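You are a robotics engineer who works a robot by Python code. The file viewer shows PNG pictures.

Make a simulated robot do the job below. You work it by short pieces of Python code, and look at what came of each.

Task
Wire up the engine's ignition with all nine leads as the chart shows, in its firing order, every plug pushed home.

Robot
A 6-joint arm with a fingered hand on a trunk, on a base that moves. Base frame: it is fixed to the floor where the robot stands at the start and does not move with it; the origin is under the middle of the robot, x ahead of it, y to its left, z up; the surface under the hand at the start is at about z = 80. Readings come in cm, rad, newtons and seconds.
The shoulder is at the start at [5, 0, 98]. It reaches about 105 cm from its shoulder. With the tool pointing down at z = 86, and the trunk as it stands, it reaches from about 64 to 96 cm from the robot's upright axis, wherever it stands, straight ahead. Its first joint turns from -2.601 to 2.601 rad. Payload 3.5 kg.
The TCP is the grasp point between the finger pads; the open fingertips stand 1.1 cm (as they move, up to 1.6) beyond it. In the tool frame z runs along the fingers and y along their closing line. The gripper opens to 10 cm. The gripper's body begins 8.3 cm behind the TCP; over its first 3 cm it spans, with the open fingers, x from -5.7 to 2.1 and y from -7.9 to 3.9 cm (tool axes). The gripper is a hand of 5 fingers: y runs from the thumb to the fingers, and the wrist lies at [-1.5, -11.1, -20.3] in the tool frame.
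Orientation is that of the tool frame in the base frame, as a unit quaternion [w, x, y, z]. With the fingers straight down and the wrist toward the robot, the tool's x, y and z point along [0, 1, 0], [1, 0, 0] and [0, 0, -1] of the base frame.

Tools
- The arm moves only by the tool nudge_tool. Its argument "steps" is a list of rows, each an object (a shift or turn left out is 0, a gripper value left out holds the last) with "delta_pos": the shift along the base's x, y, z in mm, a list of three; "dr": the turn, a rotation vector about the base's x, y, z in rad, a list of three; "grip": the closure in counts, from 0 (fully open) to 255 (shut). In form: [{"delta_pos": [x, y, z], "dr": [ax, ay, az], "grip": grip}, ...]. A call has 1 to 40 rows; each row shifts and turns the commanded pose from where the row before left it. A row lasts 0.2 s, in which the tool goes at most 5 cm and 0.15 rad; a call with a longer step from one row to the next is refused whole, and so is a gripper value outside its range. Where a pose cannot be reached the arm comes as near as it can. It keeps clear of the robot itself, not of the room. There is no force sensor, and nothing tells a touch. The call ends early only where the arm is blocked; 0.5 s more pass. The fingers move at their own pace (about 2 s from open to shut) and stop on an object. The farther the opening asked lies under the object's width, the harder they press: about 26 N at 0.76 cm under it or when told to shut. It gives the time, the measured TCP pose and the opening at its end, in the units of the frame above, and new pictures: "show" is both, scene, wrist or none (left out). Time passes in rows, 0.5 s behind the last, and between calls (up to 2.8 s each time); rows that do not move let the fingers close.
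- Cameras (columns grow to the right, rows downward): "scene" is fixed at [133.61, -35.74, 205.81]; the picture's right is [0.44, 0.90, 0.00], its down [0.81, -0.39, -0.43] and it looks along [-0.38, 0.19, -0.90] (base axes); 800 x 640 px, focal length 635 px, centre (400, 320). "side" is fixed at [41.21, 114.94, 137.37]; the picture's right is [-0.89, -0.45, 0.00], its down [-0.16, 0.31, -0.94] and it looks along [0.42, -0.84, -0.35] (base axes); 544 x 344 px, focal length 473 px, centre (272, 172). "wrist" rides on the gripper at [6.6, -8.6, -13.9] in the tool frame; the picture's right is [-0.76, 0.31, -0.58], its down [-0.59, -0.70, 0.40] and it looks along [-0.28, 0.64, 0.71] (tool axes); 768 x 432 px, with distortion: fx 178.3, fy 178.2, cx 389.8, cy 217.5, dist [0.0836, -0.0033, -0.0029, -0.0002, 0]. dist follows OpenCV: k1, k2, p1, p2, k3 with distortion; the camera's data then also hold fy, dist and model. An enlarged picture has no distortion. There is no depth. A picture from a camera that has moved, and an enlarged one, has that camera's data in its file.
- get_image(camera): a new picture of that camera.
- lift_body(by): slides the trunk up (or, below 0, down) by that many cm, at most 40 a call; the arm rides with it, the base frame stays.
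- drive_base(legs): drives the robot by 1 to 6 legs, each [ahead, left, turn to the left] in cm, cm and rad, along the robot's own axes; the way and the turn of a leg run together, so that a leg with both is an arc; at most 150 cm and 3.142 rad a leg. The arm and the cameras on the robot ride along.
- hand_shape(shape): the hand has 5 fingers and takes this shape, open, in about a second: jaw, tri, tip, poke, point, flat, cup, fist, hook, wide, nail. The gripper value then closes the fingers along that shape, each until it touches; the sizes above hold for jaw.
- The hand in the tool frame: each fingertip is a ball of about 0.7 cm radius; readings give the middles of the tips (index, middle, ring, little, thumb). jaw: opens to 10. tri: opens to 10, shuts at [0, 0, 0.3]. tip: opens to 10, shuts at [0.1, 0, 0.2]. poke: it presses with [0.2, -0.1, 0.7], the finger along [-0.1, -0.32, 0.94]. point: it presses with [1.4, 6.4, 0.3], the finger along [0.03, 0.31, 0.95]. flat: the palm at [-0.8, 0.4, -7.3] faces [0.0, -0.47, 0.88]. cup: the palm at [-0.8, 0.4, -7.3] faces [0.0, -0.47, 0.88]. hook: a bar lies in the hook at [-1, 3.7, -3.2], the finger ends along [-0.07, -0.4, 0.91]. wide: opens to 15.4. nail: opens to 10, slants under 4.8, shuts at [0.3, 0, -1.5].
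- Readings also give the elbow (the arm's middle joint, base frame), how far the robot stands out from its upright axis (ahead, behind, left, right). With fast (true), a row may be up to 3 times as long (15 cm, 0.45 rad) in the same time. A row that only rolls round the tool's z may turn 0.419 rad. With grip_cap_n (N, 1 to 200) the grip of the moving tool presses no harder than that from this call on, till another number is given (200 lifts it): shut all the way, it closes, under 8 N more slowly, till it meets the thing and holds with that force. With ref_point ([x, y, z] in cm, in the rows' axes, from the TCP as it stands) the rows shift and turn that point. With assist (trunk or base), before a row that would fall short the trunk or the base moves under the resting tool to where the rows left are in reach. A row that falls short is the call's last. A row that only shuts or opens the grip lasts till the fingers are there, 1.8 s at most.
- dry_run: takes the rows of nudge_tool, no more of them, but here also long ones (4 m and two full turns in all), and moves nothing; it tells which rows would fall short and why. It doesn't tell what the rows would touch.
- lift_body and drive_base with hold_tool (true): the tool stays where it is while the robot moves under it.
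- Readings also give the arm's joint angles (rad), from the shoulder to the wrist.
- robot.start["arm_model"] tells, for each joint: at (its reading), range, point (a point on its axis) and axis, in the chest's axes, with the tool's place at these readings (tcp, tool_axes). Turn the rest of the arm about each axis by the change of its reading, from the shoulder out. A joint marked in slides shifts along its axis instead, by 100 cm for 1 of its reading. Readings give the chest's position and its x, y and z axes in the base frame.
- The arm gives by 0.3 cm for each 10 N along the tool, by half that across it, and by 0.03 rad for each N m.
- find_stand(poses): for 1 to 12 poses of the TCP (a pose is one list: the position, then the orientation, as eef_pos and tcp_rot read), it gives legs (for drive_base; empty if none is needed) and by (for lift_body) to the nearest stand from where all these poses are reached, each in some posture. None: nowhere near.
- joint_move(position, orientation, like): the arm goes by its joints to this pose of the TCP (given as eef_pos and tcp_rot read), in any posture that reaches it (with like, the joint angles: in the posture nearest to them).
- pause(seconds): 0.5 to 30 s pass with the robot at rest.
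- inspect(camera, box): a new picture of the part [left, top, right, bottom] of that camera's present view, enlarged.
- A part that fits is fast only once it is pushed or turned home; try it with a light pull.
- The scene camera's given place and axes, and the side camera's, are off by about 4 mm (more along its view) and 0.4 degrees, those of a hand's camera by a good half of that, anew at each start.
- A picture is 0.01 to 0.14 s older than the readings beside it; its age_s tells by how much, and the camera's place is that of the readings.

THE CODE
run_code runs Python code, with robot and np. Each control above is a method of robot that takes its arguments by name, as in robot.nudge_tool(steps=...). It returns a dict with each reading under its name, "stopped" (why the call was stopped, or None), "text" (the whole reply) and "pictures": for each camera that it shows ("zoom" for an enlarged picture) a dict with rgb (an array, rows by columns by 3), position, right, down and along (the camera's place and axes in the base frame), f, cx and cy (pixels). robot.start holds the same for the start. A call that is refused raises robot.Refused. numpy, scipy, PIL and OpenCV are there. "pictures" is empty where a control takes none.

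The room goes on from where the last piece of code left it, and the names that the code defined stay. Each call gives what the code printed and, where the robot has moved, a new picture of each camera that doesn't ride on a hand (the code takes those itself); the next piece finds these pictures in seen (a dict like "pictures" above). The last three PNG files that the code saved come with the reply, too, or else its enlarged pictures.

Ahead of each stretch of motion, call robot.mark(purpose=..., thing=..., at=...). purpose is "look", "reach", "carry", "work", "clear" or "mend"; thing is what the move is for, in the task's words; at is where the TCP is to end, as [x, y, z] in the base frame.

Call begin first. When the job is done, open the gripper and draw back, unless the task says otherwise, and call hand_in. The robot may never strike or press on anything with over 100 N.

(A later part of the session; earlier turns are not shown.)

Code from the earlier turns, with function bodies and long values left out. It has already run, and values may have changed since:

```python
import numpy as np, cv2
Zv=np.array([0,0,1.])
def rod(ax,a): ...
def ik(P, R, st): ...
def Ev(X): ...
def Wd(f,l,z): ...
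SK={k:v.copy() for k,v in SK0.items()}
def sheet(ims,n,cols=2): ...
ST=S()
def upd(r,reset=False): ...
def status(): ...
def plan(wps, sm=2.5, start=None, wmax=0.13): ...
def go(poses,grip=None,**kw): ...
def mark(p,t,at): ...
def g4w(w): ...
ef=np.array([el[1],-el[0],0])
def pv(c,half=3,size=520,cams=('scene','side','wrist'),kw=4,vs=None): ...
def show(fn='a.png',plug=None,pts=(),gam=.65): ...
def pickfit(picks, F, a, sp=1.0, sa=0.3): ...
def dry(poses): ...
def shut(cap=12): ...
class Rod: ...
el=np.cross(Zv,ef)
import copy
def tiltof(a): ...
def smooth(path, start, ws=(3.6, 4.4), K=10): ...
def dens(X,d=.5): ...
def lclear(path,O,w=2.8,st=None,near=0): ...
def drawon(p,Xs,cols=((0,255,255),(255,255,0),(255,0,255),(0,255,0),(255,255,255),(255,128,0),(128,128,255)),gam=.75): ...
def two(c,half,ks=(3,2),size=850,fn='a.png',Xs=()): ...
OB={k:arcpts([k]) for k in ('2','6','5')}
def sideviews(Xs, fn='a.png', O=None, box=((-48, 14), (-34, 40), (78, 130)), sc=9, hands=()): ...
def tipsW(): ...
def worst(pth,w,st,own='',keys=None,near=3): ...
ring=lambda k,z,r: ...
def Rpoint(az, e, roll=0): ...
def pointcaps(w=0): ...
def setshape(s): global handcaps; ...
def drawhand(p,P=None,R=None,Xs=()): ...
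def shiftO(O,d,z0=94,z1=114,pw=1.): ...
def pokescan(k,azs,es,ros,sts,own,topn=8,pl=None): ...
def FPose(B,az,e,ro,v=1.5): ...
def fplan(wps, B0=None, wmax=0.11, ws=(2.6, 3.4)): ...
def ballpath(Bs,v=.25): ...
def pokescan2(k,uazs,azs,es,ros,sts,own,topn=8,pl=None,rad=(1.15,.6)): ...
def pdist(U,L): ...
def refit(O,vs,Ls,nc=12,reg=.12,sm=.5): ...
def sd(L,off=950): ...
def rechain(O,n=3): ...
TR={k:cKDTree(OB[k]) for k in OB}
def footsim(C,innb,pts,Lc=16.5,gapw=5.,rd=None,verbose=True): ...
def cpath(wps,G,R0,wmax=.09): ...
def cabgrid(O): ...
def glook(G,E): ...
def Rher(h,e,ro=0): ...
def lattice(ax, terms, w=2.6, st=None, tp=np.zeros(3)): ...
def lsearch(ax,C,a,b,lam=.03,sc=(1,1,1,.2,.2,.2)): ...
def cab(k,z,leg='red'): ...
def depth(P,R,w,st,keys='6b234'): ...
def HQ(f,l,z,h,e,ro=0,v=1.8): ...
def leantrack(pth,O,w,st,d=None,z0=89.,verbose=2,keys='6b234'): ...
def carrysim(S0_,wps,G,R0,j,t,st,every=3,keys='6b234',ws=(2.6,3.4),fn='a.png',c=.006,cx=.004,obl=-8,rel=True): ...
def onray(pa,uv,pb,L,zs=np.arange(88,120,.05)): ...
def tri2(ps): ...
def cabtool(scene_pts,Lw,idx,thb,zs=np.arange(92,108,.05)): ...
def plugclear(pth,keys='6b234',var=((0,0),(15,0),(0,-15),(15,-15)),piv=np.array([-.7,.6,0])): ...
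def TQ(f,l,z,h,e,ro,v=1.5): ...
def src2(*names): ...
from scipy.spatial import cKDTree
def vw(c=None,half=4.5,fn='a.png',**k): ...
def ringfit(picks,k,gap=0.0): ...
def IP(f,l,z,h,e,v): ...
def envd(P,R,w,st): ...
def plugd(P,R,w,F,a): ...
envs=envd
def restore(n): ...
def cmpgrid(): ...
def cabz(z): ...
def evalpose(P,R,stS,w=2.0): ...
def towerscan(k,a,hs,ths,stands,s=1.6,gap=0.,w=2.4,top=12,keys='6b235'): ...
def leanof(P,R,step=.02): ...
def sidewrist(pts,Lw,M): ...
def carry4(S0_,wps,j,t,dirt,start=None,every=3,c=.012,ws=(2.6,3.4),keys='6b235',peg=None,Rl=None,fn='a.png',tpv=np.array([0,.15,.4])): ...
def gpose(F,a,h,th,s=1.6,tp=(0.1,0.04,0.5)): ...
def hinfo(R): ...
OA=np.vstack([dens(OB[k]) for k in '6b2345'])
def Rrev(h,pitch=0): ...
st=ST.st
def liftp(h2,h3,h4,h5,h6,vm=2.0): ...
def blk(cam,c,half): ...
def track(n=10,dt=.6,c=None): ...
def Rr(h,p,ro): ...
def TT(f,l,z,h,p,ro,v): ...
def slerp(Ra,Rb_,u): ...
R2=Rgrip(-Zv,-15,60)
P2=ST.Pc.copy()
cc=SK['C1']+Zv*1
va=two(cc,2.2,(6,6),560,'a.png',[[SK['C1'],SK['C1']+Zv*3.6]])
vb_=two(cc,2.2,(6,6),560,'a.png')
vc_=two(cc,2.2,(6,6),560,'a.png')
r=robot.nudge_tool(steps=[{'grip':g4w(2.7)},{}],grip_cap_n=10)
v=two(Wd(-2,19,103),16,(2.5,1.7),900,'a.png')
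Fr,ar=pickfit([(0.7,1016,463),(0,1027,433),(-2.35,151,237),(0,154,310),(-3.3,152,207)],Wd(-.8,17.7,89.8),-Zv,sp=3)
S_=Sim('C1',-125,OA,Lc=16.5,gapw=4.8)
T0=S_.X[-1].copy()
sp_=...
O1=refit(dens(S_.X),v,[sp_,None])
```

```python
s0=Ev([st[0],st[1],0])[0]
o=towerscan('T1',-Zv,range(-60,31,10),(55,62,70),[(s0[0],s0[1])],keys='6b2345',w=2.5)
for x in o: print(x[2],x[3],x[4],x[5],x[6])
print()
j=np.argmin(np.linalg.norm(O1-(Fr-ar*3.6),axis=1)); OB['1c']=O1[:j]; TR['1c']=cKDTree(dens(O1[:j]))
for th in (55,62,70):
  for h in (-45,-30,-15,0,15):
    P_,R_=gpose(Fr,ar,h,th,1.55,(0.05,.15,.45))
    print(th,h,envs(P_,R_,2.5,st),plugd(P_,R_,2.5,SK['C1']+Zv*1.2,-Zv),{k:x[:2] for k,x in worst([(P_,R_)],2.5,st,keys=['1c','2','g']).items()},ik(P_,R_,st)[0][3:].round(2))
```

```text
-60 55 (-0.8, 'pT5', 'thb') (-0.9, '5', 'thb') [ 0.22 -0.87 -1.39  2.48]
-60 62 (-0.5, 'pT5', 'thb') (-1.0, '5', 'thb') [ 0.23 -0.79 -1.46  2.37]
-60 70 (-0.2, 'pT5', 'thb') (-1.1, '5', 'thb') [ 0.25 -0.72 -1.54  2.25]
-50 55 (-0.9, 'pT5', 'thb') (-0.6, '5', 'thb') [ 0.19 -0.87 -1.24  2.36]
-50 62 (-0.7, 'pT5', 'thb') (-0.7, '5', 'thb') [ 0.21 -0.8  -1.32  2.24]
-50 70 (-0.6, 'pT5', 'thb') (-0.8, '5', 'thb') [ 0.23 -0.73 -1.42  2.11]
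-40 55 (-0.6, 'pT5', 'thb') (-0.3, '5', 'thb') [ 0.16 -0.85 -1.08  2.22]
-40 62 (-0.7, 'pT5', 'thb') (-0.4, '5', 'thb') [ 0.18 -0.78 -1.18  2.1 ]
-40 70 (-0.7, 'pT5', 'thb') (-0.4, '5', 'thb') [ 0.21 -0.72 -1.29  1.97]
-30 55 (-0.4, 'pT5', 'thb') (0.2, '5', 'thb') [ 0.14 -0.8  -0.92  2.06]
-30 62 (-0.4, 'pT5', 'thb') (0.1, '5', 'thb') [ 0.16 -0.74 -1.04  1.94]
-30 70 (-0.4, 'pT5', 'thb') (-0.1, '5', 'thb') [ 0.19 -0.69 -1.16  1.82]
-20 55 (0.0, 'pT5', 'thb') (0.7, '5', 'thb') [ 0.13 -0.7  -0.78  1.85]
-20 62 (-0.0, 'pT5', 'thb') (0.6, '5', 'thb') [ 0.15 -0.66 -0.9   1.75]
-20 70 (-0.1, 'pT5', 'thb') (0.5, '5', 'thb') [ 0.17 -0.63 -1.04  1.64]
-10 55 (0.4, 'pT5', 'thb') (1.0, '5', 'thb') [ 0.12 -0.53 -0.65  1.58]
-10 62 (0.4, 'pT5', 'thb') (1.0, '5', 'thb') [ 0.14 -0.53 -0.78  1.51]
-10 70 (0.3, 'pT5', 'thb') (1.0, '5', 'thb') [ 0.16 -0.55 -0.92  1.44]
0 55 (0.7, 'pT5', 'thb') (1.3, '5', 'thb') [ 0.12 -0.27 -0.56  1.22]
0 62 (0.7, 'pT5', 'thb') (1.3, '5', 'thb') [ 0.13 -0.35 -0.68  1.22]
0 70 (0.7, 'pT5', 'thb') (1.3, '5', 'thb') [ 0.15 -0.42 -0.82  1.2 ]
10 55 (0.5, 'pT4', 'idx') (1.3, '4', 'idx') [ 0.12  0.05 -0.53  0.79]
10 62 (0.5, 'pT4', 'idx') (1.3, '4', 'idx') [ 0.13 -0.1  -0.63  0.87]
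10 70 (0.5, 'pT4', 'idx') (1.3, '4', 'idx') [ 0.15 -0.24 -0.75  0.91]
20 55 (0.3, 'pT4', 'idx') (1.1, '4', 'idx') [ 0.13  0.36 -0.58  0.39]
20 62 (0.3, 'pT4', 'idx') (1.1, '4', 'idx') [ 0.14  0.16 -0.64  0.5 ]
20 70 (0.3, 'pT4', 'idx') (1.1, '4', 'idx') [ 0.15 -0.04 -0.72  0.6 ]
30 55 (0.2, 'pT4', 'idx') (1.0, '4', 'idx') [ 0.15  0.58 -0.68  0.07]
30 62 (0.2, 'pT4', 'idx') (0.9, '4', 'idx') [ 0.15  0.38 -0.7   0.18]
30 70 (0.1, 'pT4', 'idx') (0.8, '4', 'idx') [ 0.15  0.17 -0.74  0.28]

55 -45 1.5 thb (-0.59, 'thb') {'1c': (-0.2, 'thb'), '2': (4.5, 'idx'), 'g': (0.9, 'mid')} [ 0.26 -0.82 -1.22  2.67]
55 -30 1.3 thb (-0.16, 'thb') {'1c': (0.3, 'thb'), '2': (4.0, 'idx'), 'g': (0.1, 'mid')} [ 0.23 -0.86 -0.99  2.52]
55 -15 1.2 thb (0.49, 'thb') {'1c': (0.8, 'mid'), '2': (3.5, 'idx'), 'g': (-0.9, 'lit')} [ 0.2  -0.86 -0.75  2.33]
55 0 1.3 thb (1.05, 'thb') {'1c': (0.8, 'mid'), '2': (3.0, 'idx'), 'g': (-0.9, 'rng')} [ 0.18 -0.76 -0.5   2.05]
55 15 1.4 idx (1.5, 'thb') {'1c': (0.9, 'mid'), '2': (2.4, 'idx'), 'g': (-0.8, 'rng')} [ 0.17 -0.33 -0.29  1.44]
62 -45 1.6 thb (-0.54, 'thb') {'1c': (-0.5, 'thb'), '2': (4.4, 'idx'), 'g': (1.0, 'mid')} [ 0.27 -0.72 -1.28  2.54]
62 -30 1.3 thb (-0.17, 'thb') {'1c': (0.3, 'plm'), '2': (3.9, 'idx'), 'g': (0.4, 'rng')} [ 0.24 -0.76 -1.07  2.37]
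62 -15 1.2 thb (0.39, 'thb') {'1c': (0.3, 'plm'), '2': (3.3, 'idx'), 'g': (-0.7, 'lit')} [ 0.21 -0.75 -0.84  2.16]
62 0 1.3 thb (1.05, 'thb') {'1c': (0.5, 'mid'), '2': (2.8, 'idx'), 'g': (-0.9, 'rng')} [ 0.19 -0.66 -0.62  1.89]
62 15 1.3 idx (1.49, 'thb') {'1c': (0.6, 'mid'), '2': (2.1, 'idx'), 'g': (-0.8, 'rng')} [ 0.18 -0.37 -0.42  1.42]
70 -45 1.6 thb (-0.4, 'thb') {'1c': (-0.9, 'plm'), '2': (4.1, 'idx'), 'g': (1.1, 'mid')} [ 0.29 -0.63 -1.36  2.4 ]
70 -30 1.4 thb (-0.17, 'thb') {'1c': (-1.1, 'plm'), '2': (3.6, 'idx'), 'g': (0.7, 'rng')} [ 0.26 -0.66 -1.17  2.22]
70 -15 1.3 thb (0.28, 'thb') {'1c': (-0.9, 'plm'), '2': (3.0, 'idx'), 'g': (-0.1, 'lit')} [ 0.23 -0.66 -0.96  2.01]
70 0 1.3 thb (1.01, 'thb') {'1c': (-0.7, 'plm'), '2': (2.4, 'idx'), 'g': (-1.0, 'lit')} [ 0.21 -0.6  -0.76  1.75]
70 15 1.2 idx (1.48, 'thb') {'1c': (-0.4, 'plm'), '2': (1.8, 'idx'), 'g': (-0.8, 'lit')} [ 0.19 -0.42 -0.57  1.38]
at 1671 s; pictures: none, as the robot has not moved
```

```python
OA=np.vstack([dens(OB[k]) for k in '6b2345'])
S1=Sim('C1',-118,OA,Lc=16.5,gapw=4.8); S1.rd=Rod('black',Lc=16.5,gapw=4.8,leg=20.3); S1.rd.Q=copy.deepcopy(S_.rd.Q)
for u in range(4): S1.step(tip=Fr+ar*.95,it=30)
print(*S1.info())
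n=S1.rd.n; jp=n-2; tp_=.54
def simplug(S0_,Rg0,wps,c=.008,every=3,fn='a.png',tpv=np.array([0.05,.2,.45]),G0=None,ws=(2.6,3.4),hold=10):
    S=copy.deepcopy(S0_); G=S.X[jp]*(1-tp_)+S.X[jp+1]*tp_; stt=(G-Rg0@tpv,Rg0); pth=[stt]+smooth(plan(wps,sm=0,wmax=.09,start=stt),stt,ws); pth=pth+[pth[-1]]*hold
    Rl=Rg0.T@S.Rs[jp]; keep=[]
    for i,(P,R) in enumerate(pth):
        S.step(P+R@tpv,jp,R@Rl,2e4*np.eye(3),t=tp_); Mt=R.T@S.Mp; a=Rl[:,0]
        Rl=rod(np.array([0,1.,0]),np.radians(np.clip(c*Mt[1]*.2,-4,4)))@Rl
        if i%every==0 or i==len(pth)-1:
            print('%2d'%i,Ev(P)[0].round(0),'M',Mt.round(-1),'F',(R.T@S.Fp).round(),'th %3.0f'%np.degrees(np.arctan2(a[2],-a[0])),*S.info(),'| hand',min((v_[:2],k) for k,v_ in worst([(P,R)],1.3,st,keys=list('6b2345g')).items()),'own %.1f'%lclear([(P,R)],dens(S.X[1:-3]),1.3,st,near=3.)[0]); keep.append(S.X.copy())
    sideviews(keep[0:-2:2][-5:]+keep[-2:],fn=fn,O=OA[::4],box=((-34,8),(-14,30),(84,122)),sc=13)
    return S,pth
Rp=Rher(-3,62,0)
wps=[HQ(-2.5,17.8,97,-3,66,0,1.5),HQ(-9,17,101,-3,68,0,2.2),HQ(-19,11,101,-3,66,0,2.2),HQ(-23.5,4,99,-2,62,0,1.6),HQ(-21.2,0.3,96.5,0,60,0,1.0)]
Se,pth=simplug(S1,Rp,wps)
```

```text
tip [-0.9 17.9 88.9] tilt 18 az 192 top [ -7.  18. 115.] 
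 0 [-2. 18. 92.] M [ -0. -10.  -0.] F [  9.   2. -26.] th  79 tip [-0.9 17.9 88.9] tilt 18 az 192 top [ -7.  18. 115.]  | hand ((-0.4, 'lit'), 'g') own -0.6
 3 [-2. 18. 92.] M [-30. -20. -10.] F [ 11.   2. -34.] th  79 tip [-1.  17.8 89.7] tilt 17 az 193 top [ -6.  20. 116.]  | hand ((0.4, 'lit'), 'g') own -0.4
 6 [-3. 18. 96.] M [-140.  -80.  -40.] F [ 22.  -6. -60.] th  79 tip [-2.1 17.7 93.3] tilt 14 az -165 top [ -2.  25. 117.]  | hand ((2.6, 'plm'), '2') own 0.5
 9 [ -7.  17. 100.] M [-230. -280.  -60.] F [ 23.  -5. -63.] th  78 tip [-6.4 17.  96.8] tilt 11 az -161 top [  1.  25. 117.]  | hand ((4.6, 'idx'), 'g') own 0.9
12 [-13.  15. 101.] M [-280. -440.  -90.] F [ 11.   5. -62.] th  76 tip [-12.1  14.7  98.1] tilt 9 az -157 top [ -1.  22. 118.]  | hand ((7.1, 'plm'), '3') own 1.1
15 [-18.  11. 101.] M [-350. -540. -120.] F [ -1.  15. -63.] th  74 tip [-17.3  11.3  98. ] tilt 7 az -154 top [ -6.  19. 117.]  | hand ((5.6, 'mid'), '5') own 1.3
18 [-21.   8. 100.] M [-430. -610. -170.] F [ -9.  25. -64.] th  71 tip [-20.6   7.6  97.2] tilt 6 az -152 top [ -8.  17. 116.]  | hand ((3.6, 'idx'), '5') own 1.6
21 [-23.   4.  99.] M [-500. -640. -230.] F [-16.  36. -66.] th  68 tip [-22.4   4.   96. ] tilt 5 az -148 top [-10.  15. 114.]  | hand ((3.5, 'idx'), '5') own 1.8
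24 [-22.   2.  97.] M [-510. -600. -270.] F [-16.  41. -62.] th  65 tip [-21.7   1.6  94.6] tilt 4 az -135 top [-10.  13. 114.]  | hand ((2.4, 'thb'), '5') own 1.9
27 [-21.   0.  97.] M [-500. -560. -300.] F [-15.  43. -59.] th  63 tip [-20.9   0.3  93.7] tilt 3 az -107 top [-10.  12. 113.]  | hand ((1.8, 'thb'), '5') own 2.0
30 [-21.   0.  96.] M [-480. -550. -320.] F [-14.  43. -57.] th  60 tip [-21.    0.2  93.6] tilt 3 az -60 top [ -9.  11. 113.]  | hand ((1.7, 'thb'), '5') own 2.1
33 [-21.   0.  96.] M [-450. -540. -330.] F [-13.  43. -56.] th  57 tip [-21.1   0.2  93.6] tilt 5 az -35 top [ -9.  11. 113.]  | hand ((1.7, 'thb'), '5') own 2.2
36 [-21.   0.  96.] M [-430. -520. -340.] F [-12.  43. -55.] th  55 tip [-21.2   0.2  93.7] tilt 7 az -24 top [ -8.  11. 113.]  | hand ((1.7, 'thb'), '5') own 2.3
39 [-21.   0.  96.] M [-400. -510. -350.] F [-12.  42. -53.] th  52 tip [-21.3   0.2  93.7] tilt 10 az -18 top [ -8.  11. 113.]  | hand ((1.7, 'thb'), '5') own 2.4
at 1671 s; pictures: a.png
```

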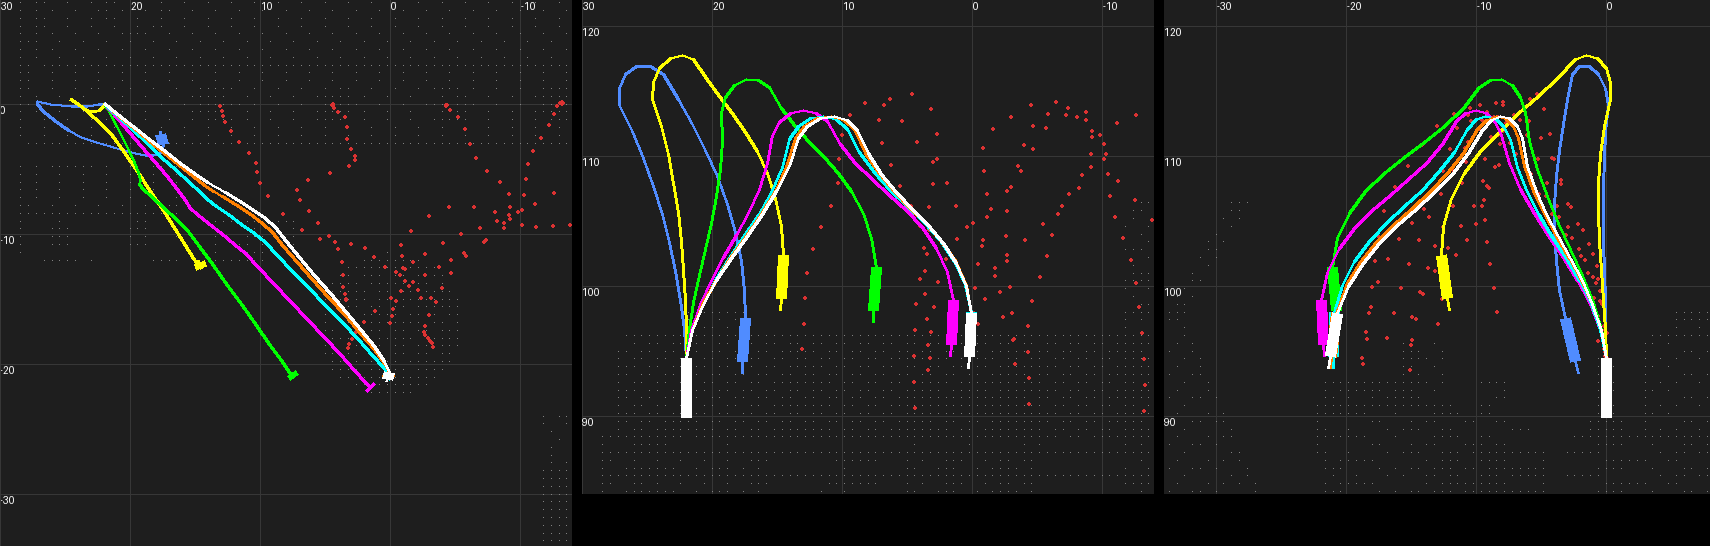

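```python
def gp2(F,a,R,s=1.55,tp=(0.05,.15,.45)): return F-a*s-R@np.array(tp),R
for e in (54,59,64):
  for h in (-18,-10,-2):
    for ro in (0,-8):
      P_,R_=gp2(Fr,ar,Rher(h,e,ro)); at=R_.T@ar
      print(e,h,ro,'th %.0f ay %.2f'%(np.degrees(np.arctan2(at[2],-at[0])),at[1]),envs(P_,R_,2.5,st),plugd(P_,R_,2.5,SK['C1']+Zv*1.2,-Zv),plugd(P_,R_,2.5,Fr,ar),{k:x[:2] for k,x in worst([(P_,R_)],2.5,st,keys=['1c','g']).items()})
vg=two(Wd(-8,13,91),8,(4,3),700,'a.png',[OB['g']])
```

```text
54 -18 0 th 66 ay -0.12 1.0 thb (0.03, 'thb') (0.22, 'idx') {'1c': (-0.6, 'plm'), 'g': (0.2, 'lit')}
54 -18 -8 th 66 ay -0.25 0.8 thb (-0.08, 'thb') (0.06, 'idx') {'1c': (-0.9, 'plm'), 'g': (0.4, 'lit')}
54 -10 0 th 67 ay -0.09 1.1 thb (0.45, 'thb') (0.24, 'idx') {'1c': (-0.5, 'plm'), 'g': (-0.5, 'lit')}
54 -10 -8 th 67 ay -0.22 0.8 thb (0.36, 'thb') (0.11, 'idx') {'1c': (-0.9, 'plm'), 'g': (-0.3, 'lit')}
54 -2 0 th 67 ay -0.06 1.2 thb (0.9, 'thb') (0.25, 'idx') {'1c': (-0.5, 'plm'), 'g': (-1.0, 'lit')}
54 -2 -8 th 68 ay -0.19 0.9 thb (0.84, 'thb') (0.16, 'idx') {'1c': (-0.8, 'plm'), 'g': (-0.8, 'lit')}
59 -18 0 th 71 ay -0.12 1.0 thb (-0.04, 'thb') (0.22, 'idx') {'1c': (-1.3, 'plm'), 'g': (0.5, 'rng')}
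59 -18 -8 th 71 ay -0.25 0.8 thb (-0.17, 'thb') (0.03, 'idx') {'1c': (-1.5, 'plm'), 'g': (0.9, 'rng')}
59 -10 0 th 72 ay -0.09 1.1 thb (0.36, 'thb') (0.23, 'idx') {'1c': (-1.4, 'plm'), 'g': (-0.1, 'lit')}
59 -10 -8 th 72 ay -0.22 0.8 thb (0.26, 'thb') (0.08, 'idx') {'1c': (-1.6, 'plm'), 'g': (0.3, 'lit')}
59 -2 0 th 72 ay -0.06 1.2 thb (0.79, 'thb') (0.25, 'idx') {'1c': (-1.2, 'plm'), 'g': (-0.6, 'lit')}
59 -2 -8 th 73 ay -0.19 0.9 thb (0.73, 'thb') (0.13, 'idx') {'1c': (-1.4, 'plm'), 'g': (-0.4, 'lit')}
64 -18 0 th 76 ay -0.12 1.0 thb (-0.11, 'thb') (0.22, 'idx') {'1c': (-1.3, 'plm'), 'g': (0.8, 'rng')}
64 -18 -8 th 76 ay -0.25 0.8 thb (-0.25, 'thb') (0.01, 'idx') {'1c': (-1.2, 'plm'), 'g': (1.2, 'rng')}
64 -10 0 th 77 ay -0.09 1.1 thb (0.26, 'thb') (0.23, 'idx') {'1c': (-1.6, 'plm'), 'g': (0.4, 'lit')}
64 -10 -8 th 77 ay -0.22 0.8 thb (0.15, 'thb') (0.06, 'idx') {'1c': (-1.4, 'plm'), 'g': (0.8, 'lit')}
64 -2 0 th 77 ay -0.06 1.2 thb (0.68, 'thb') (0.25, 'idx') {'1c': (-1.4, 'plm'), 'g': (-0.2, 'lit')}
64 -2 -8 th 78 ay -0.19 0.9 thb (0.61, 'thb') (0.11, 'idx') {'1c': (-1.3, 'plm'), 'g': (0.1, 'lit')}
at 1671 s; pictures: a.png
```

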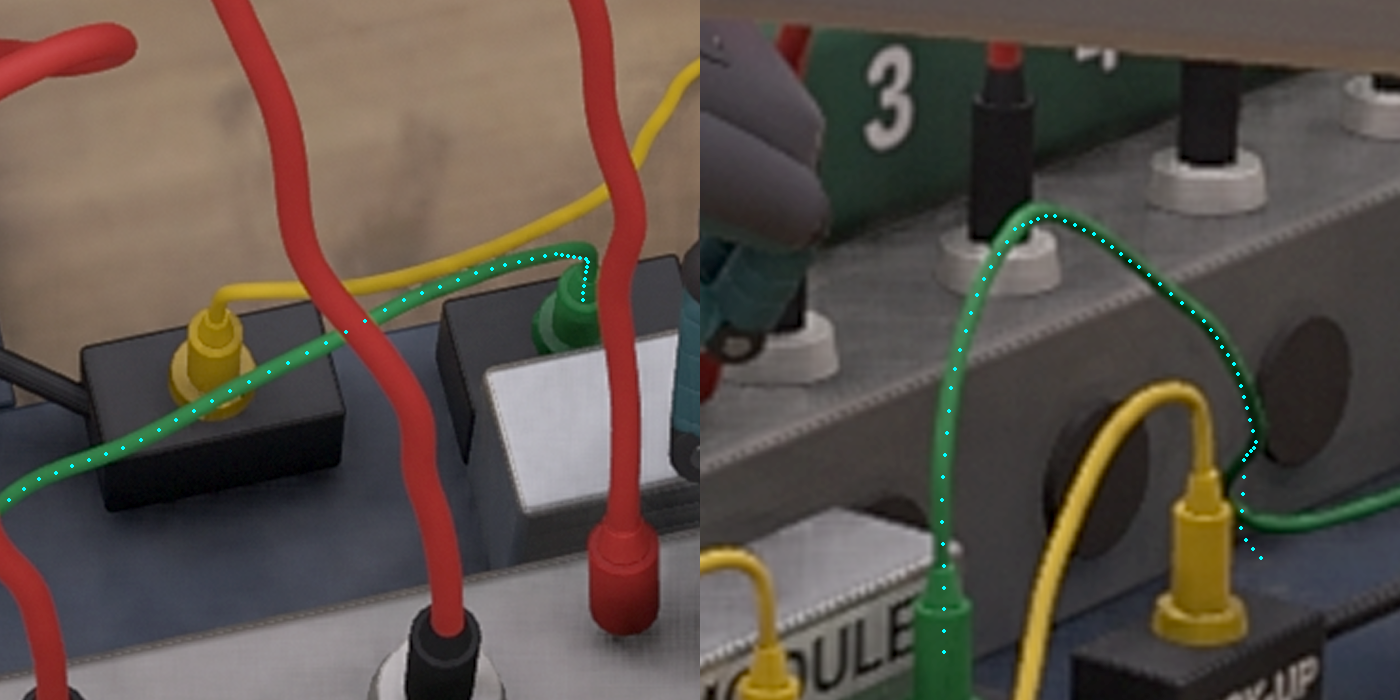

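```python
Rp=Rher(-9,59,-3); Pp,_=gp2(Fr,ar,Rp,1.6)
print(Ev(Pp),hinfo(ST.Rc))
Ppre=Pp-ef*1.5+Zv*.7
best=[]
for fb in (-3.8,-4.6,-5.4):
  for zb in (93.2,94.2,95.2):
    for e_ in (52,58):
      wps=[(Wd(-2.4,22.9,92.8),None,1.0),(Wd(fb,21.6,zb),Rher(-13,e_,-1),1.3),(Wd(fb,18.6,zb),Rher(-10,e_,-3),1.3),(Ppre,Rher(-9,(e_+59)/2,-3),1.0)]
      pth=plan(wps,sm=2)
      w_=worst(pth[:-3],2.6,st,keys=['1c','g','2']); w2=worst(pth[-3:],2.6,st,keys=['1c','g'])
      print(fb,zb,e_,len(pth),{k:x for k,x in w_.items()},w2,min(plugd(P_,R_,2.6,Fr,ar) for P_,R_ in pth),min(plugd(P_,R_,2.6,SK['C1']+Zv*1.2,-Zv) for P_,R_ in pth))
```

```text
[[-1.739 17.946 91.753]] z(az  -15 el  60) y(az -105 el  -0)
-3.8 93.2 52 10 {'1c': (0.1, 'idx', 6), 'g': (0.8, 'mid', 6), '2': (5.0, 'idx', 6)} {'1c': (0.2, 'plm', 2), 'g': (-0.5, 'rng', 2)} (0.57, 'idx') (0.16, 'idx')
-3.8 93.2 58 10 {'1c': (0.0, 'plm', 6), 'g': (1.1, 'mid', 6), '2': (5.0, 'idx', 6)} {'1c': (-0.2, 'plm', 2), 'g': (-0.3, 'rng', 2)} (0.58, 'idx') (0.16, 'idx')
-3.8 94.2 52 11 {'1c': (-0.3, 'idx', 6), 'g': (1.1, 'rng', 7), '2': (4.2, 'idx', 7)} {'1c': (0.2, 'plm', 1), 'g': (-0.5, 'rng', 2)} (0.73, 'idx') (0.16, 'idx')
-3.8 94.2 58 11 {'1c': (-0.3, 'idx', 6), 'g': (1.4, 'rng', 7), '2': (4.2, 'idx', 7)} {'1c': (-0.3, 'plm', 0), 'g': (-0.3, 'rng', 2)} (0.74, 'idx') (0.16, 'idx')
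-3.8 95.2 52 13 {'1c': (-0.6, 'idx', 7), 'g': (1.1, 'rng', 9), '2': (3.8, 'idx', 9)} {'1c': (0.2, 'plm', 1), 'g': (-0.5, 'rng', 2)} (0.74, 'idx') (0.16, 'idx')
-3.8 95.2 58 13 {'1c': (-0.6, 'plm', 7), 'g': (1.4, 'rng', 9), '2': (3.8, 'idx', 9)} {'1c': (-0.4, 'plm', 0), 'g': (-0.3, 'rng', 2)} (0.74, 'idx') (0.16, 'idx')
-4.6 93.2 52 11 {'1c': (0.7, 'idx', 0), 'g': (0.3, 'mid', 7), '2': (5.1, 'idx', 7)} {'1c': (0.2, 'plm', 2), 'g': (-0.5, 'rng', 2)} (0.79, 'idx') (0.16, 'idx')
-4.6 93.2 58 11 {'1c': (0.7, 'plm', 7), 'g': (0.6, 'mid', 7), '2': (5.1, 'idx', 7)} {'1c': (-0.2, 'plm', 2), 'g': (-0.3, 'rng', 2)} (0.79, 'idx') (0.16, 'idx')
-4.6 94.2 52 12 {'1c': (0.5, 'idx', 7), 'g': (0.9, 'mid', 8), '2': (4.5, 'idx', 8)} {'1c': (0.2, 'plm', 2), 'g': (-0.5, 'rng', 2)} (0.79, 'idx') (0.16, 'idx')
-4.6 94.2 58 12 {'1c': (0.3, 'plm', 8), 'g': (1.1, 'mid', 8), '2': (4.5, 'idx', 8)} {'1c': (-0.2, 'plm', 2), 'g': (-0.3, 'rng', 2)} (0.79, 'idx') (0.16, 'idx')
-4.6 95.2 52 13 {'1c': (0.1, 'idx', 7), 'g': (1.1, 'rng', 9), '2': (4.2, 'idx', 9)} {'1c': (0.2, 'plm', 2), 'g': (-0.5, 'rng', 2)} (0.78, 'idx') (0.16, 'idx')
-4.6 95.2 58 13 {'1c': (-0.0, 'plm', 9), 'g': (1.4, 'mid', 9), '2': (4.2, 'idx', 9)} {'1c': (-0.2, 'plm', 2), 'g': (-0.3, 'rng', 2)} (0.79, 'idx') (0.16, 'idx')
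-5.4 93.2 52 12 {'1c': (0.7, 'idx', 0), 'g': (0.1, 'mid', 8), '2': (5.2, 'idx', 8)} {'1c': (0.2, 'plm', 2), 'g': (-0.5, 'rng', 2)} (0.79, 'idx') (0.16, 'idx')
-5.4 93.2 58 12 {'1c': (0.7, 'idx', 0), 'g': (0.3, 'mid', 8), '2': (5.2, 'idx', 8)} {'1c': (-0.2, 'plm', 2), 'g': (-0.3, 'rng', 2)} (0.79, 'idx') (0.16, 'idx')
-5.4 94.2 52 13 {'1c': (0.7, 'idx', 0), 'g': (0.6, 'mid', 9), '2': (4.7, 'idx', 9)} {'1c': (0.2, 'plm', 2), 'g': (-0.5, 'rng', 2)} (0.79, 'idx') (0.16, 'idx')
-5.4 94.2 58 13 {'1c': (0.7, 'plm', 9), 'g': (0.8, 'mid', 9), '2': (4.7, 'idx', 9)} {'1c': (-0.2, 'plm', 2), 'g': (-0.3, 'rng', 2)} (0.79, 'idx') (0.16, 'idx')
-5.4 95.2 52 14 {'1c': (0.7, 'idx', 0), 'g': (0.9, 'mid', 10), '2': (4.4, 'idx', 10)} {'1c': (0.2, 'plm', 2), 'g': (-0.5, 'rng', 2)} (0.79, 'idx') (0.16, 'idx')
-5.4 95.2 58 14 {'1c': (0.3, 'plm', 10), 'g': (1.1, 'mid', 10), '2': (4.4, 'idx', 10)} {'1c': (-0.2, 'plm', 2), 'g': (-0.3, 'rng', 2)} (0.79, 'idx') (0.16, 'idx')
at 1671 s; pictures: none, as the robot has not moved
```

```python
wps=[(Wd(-2.4,22.7,92.8),None,1.0),(Wd(-4.8,21.6,93.8),Rher(-13,57,-1),1.4),(Wd(-4.8,18.7,93.8),Rher(-10,57,-3),1.4),(Wd(-3.5,18.2,93.1),Rher(-9,57,-3),1.0)]
pth=plan(wps,sm=2); print(worst(pth,2.6,st,keys=['1c','g','2'])); assert dry(pth)
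mark('reach','red plug of lead 1',Pp); go(pth,grip=g4w(2.55))
v=two(Wd(-2,19,103),16,(2.5,1.7),700,'a.png')
pv(Fr-ar*1.5,3.4,620,kw=5); show('b.png',(Fr,ar,'red'),tipsW())
```

```text
{'1c': (-0.0, 'plm', 10), 'g': (0.2, 'rng', 10), '2': (3.8, 'idx', 10)}
t 1673.3 P [99.81 -7.07 93.08] E [-3.364 18.087 93.08 ] err [ 0.105 -0.142 -0.02 ] rerr [0.006 0.    0.002] w 2.59 stopped None
   q [ 0.487  1.388  0.     0.199 -0.817 -0.906  1.993] stand [-82.715  49.22  121.   ] -0.029 idx [0.04 1.95 0.41] thb [ 0.   -2.13  0.15]
at 1673 s; pictures: scene, side, a.png, b.png
```

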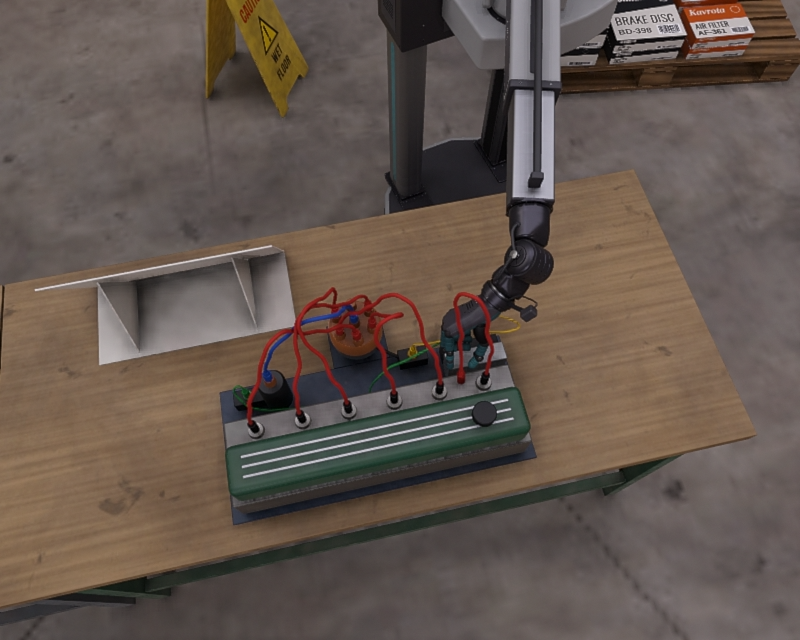

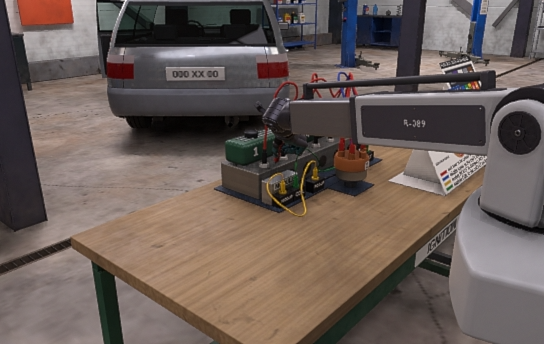

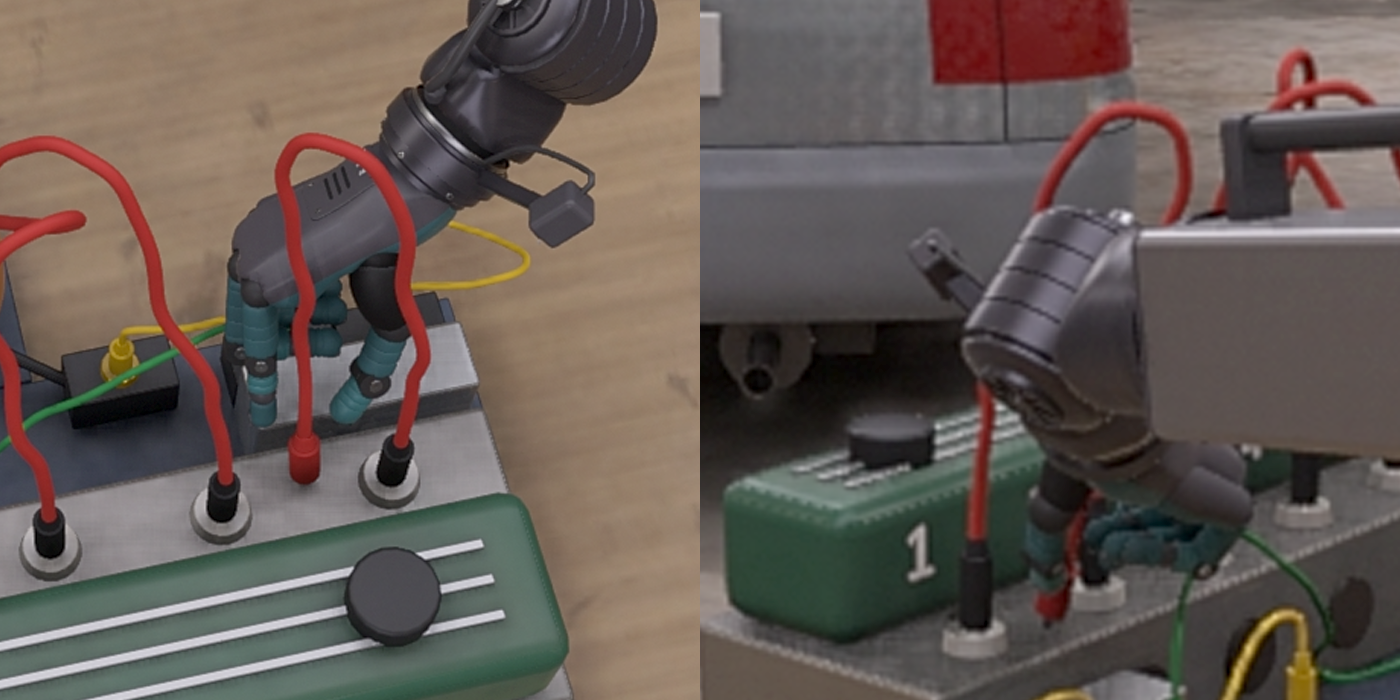

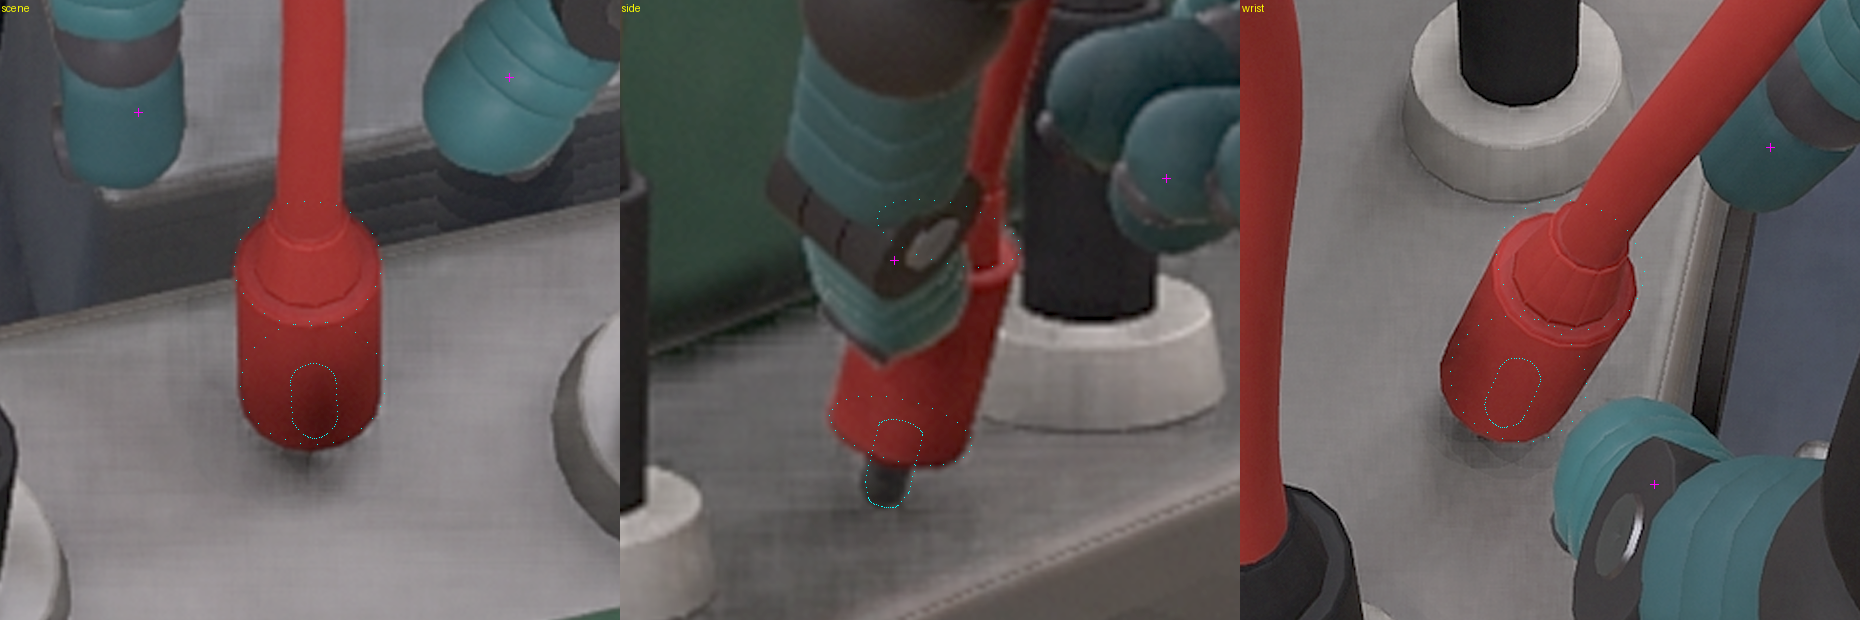

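```python
go(plan([(Pp+el*.08+ef*.1+Zv*.1,Rp,.6)],sm=2))
pv(Fr-ar*1.5,3.4,620,kw=5); show('b.png',(Fr,ar,'red'),tipsW())
v=two(Wd(-2,19,103),16,(2.5,1.7),700,'a.png')
```

```text
t 1675.0 P [101.65  -7.62  91.79] E [-1.447 17.983 91.79 ] err [ 0.177 -0.087 -0.063] rerr [-0.001 -0.002  0.001] w 2.59 stopped None
   q [ 0.482  1.381  0.     0.223 -0.815 -0.929  1.979] stand [-82.715  49.22  121.   ] -0.029 idx [0.04 1.95 0.41] thb [ 0.   -2.13  0.15]
at 1675 s; pictures: scene, side, b.png, a.png
```

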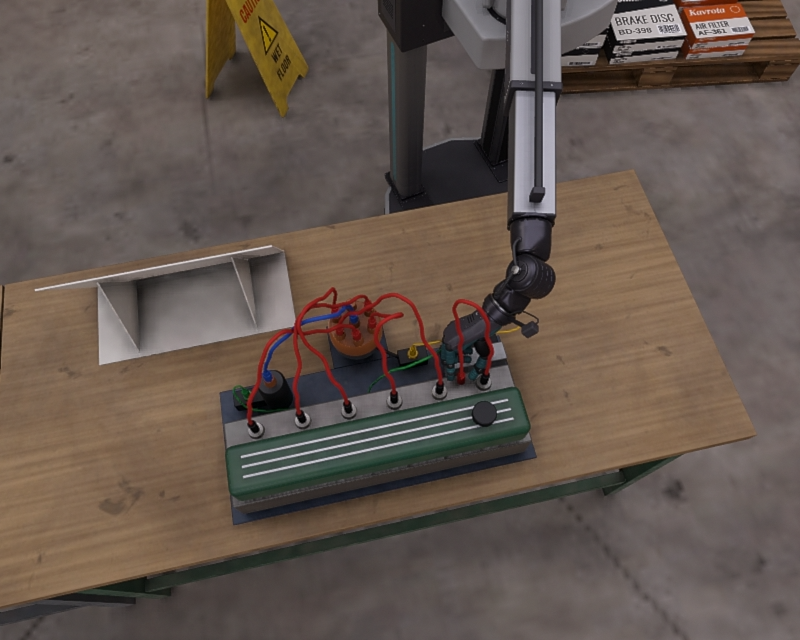

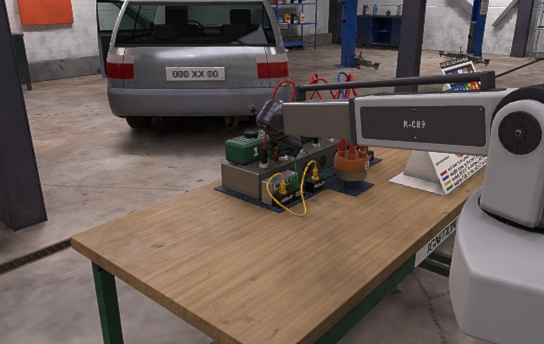

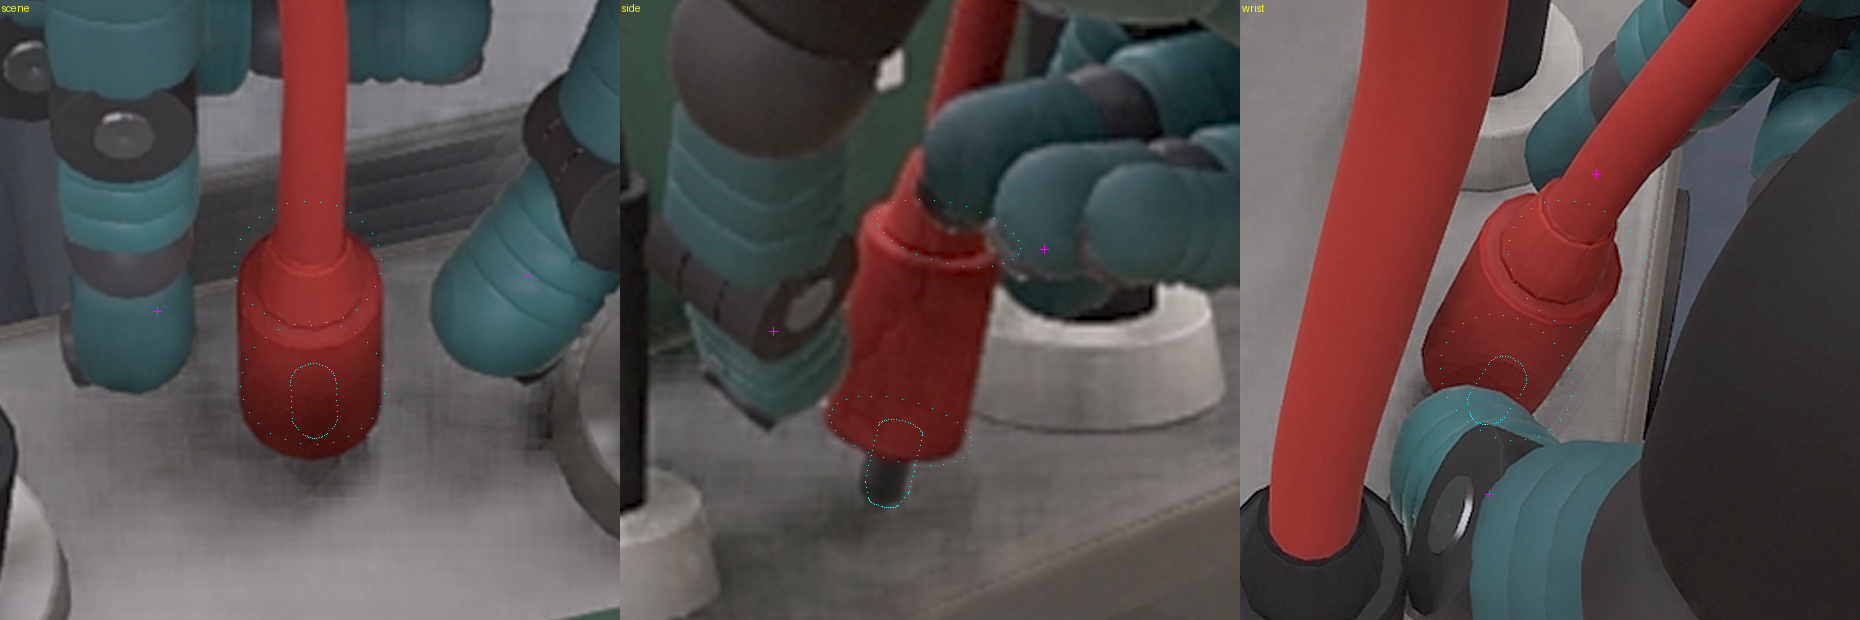

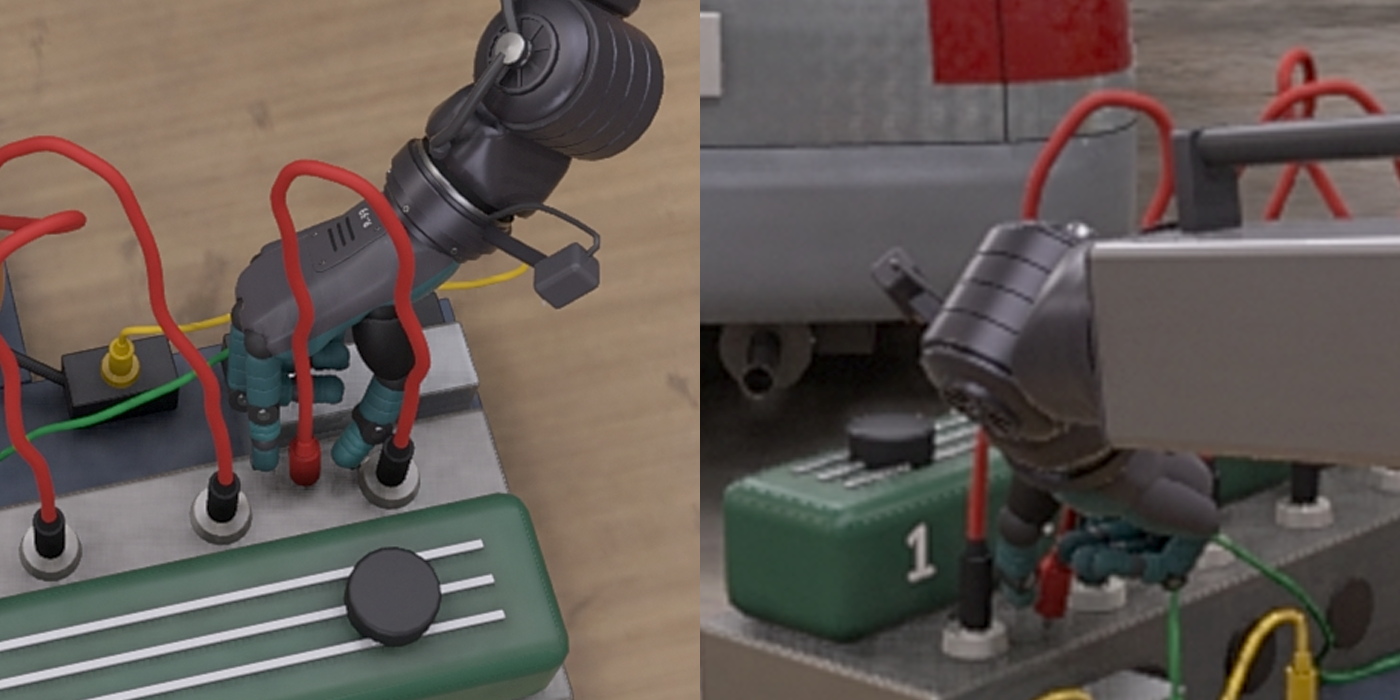

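```python
shut(14)
pv(Fr-ar*1.5,3.4,620,kw=5); show('b.png',None,tipsW())
```

```text
t 1676.8 P [101.65  -7.63  91.79] E [-1.444 17.973 91.79 ] err [ 0.177 -0.097 -0.063] rerr [-0.001 -0.002  0.001] w 0.96 stopped None
   q [ 0.482  1.381  0.     0.223 -0.815 -0.929  1.979] stand [-82.705  49.222 121.   ] -0.029 idx [0.48 1.19 0.23] thb [-0.07 -1.17  0.37]
at 1677 s; pictures: scene, side, b.png
```

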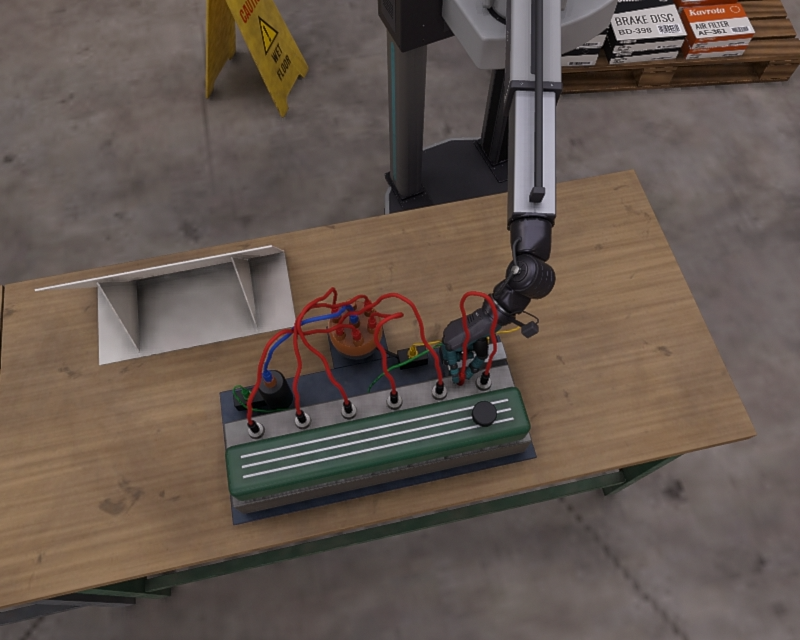

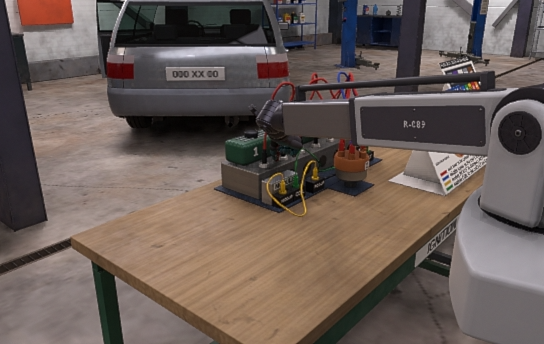

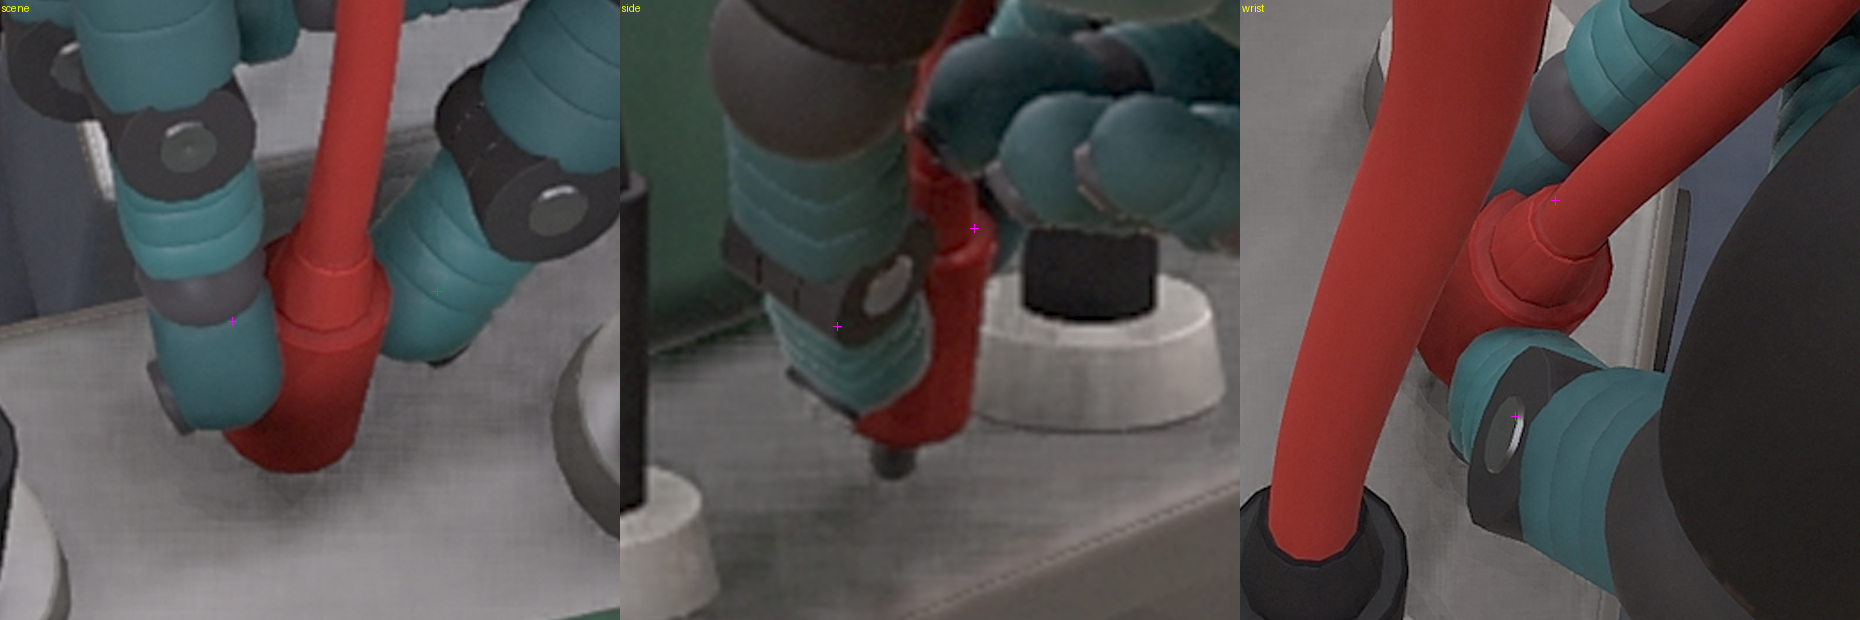

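```python
upd(robot.pause(seconds=1.0)); status()
pv(Fr-ar*1.5,3.4,620,kw=5); show('b.png',None,tipsW())
```

```text
t 1678.0 P [101.65  -7.63  91.79] E [-1.444 17.973 91.79 ] err [ 0.177 -0.097 -0.063] rerr [-0.001 -0.002  0.001] w 0.76 stopped None
   q [ 0.482  1.381  0.     0.223 -0.815 -0.929  1.979] stand [-82.705  49.222 121.   ] -0.029 idx [0.81 0.99 0.29] thb [-0.52 -1.01  0.06]
at 1679 s; pictures: scene, side, b.png
```

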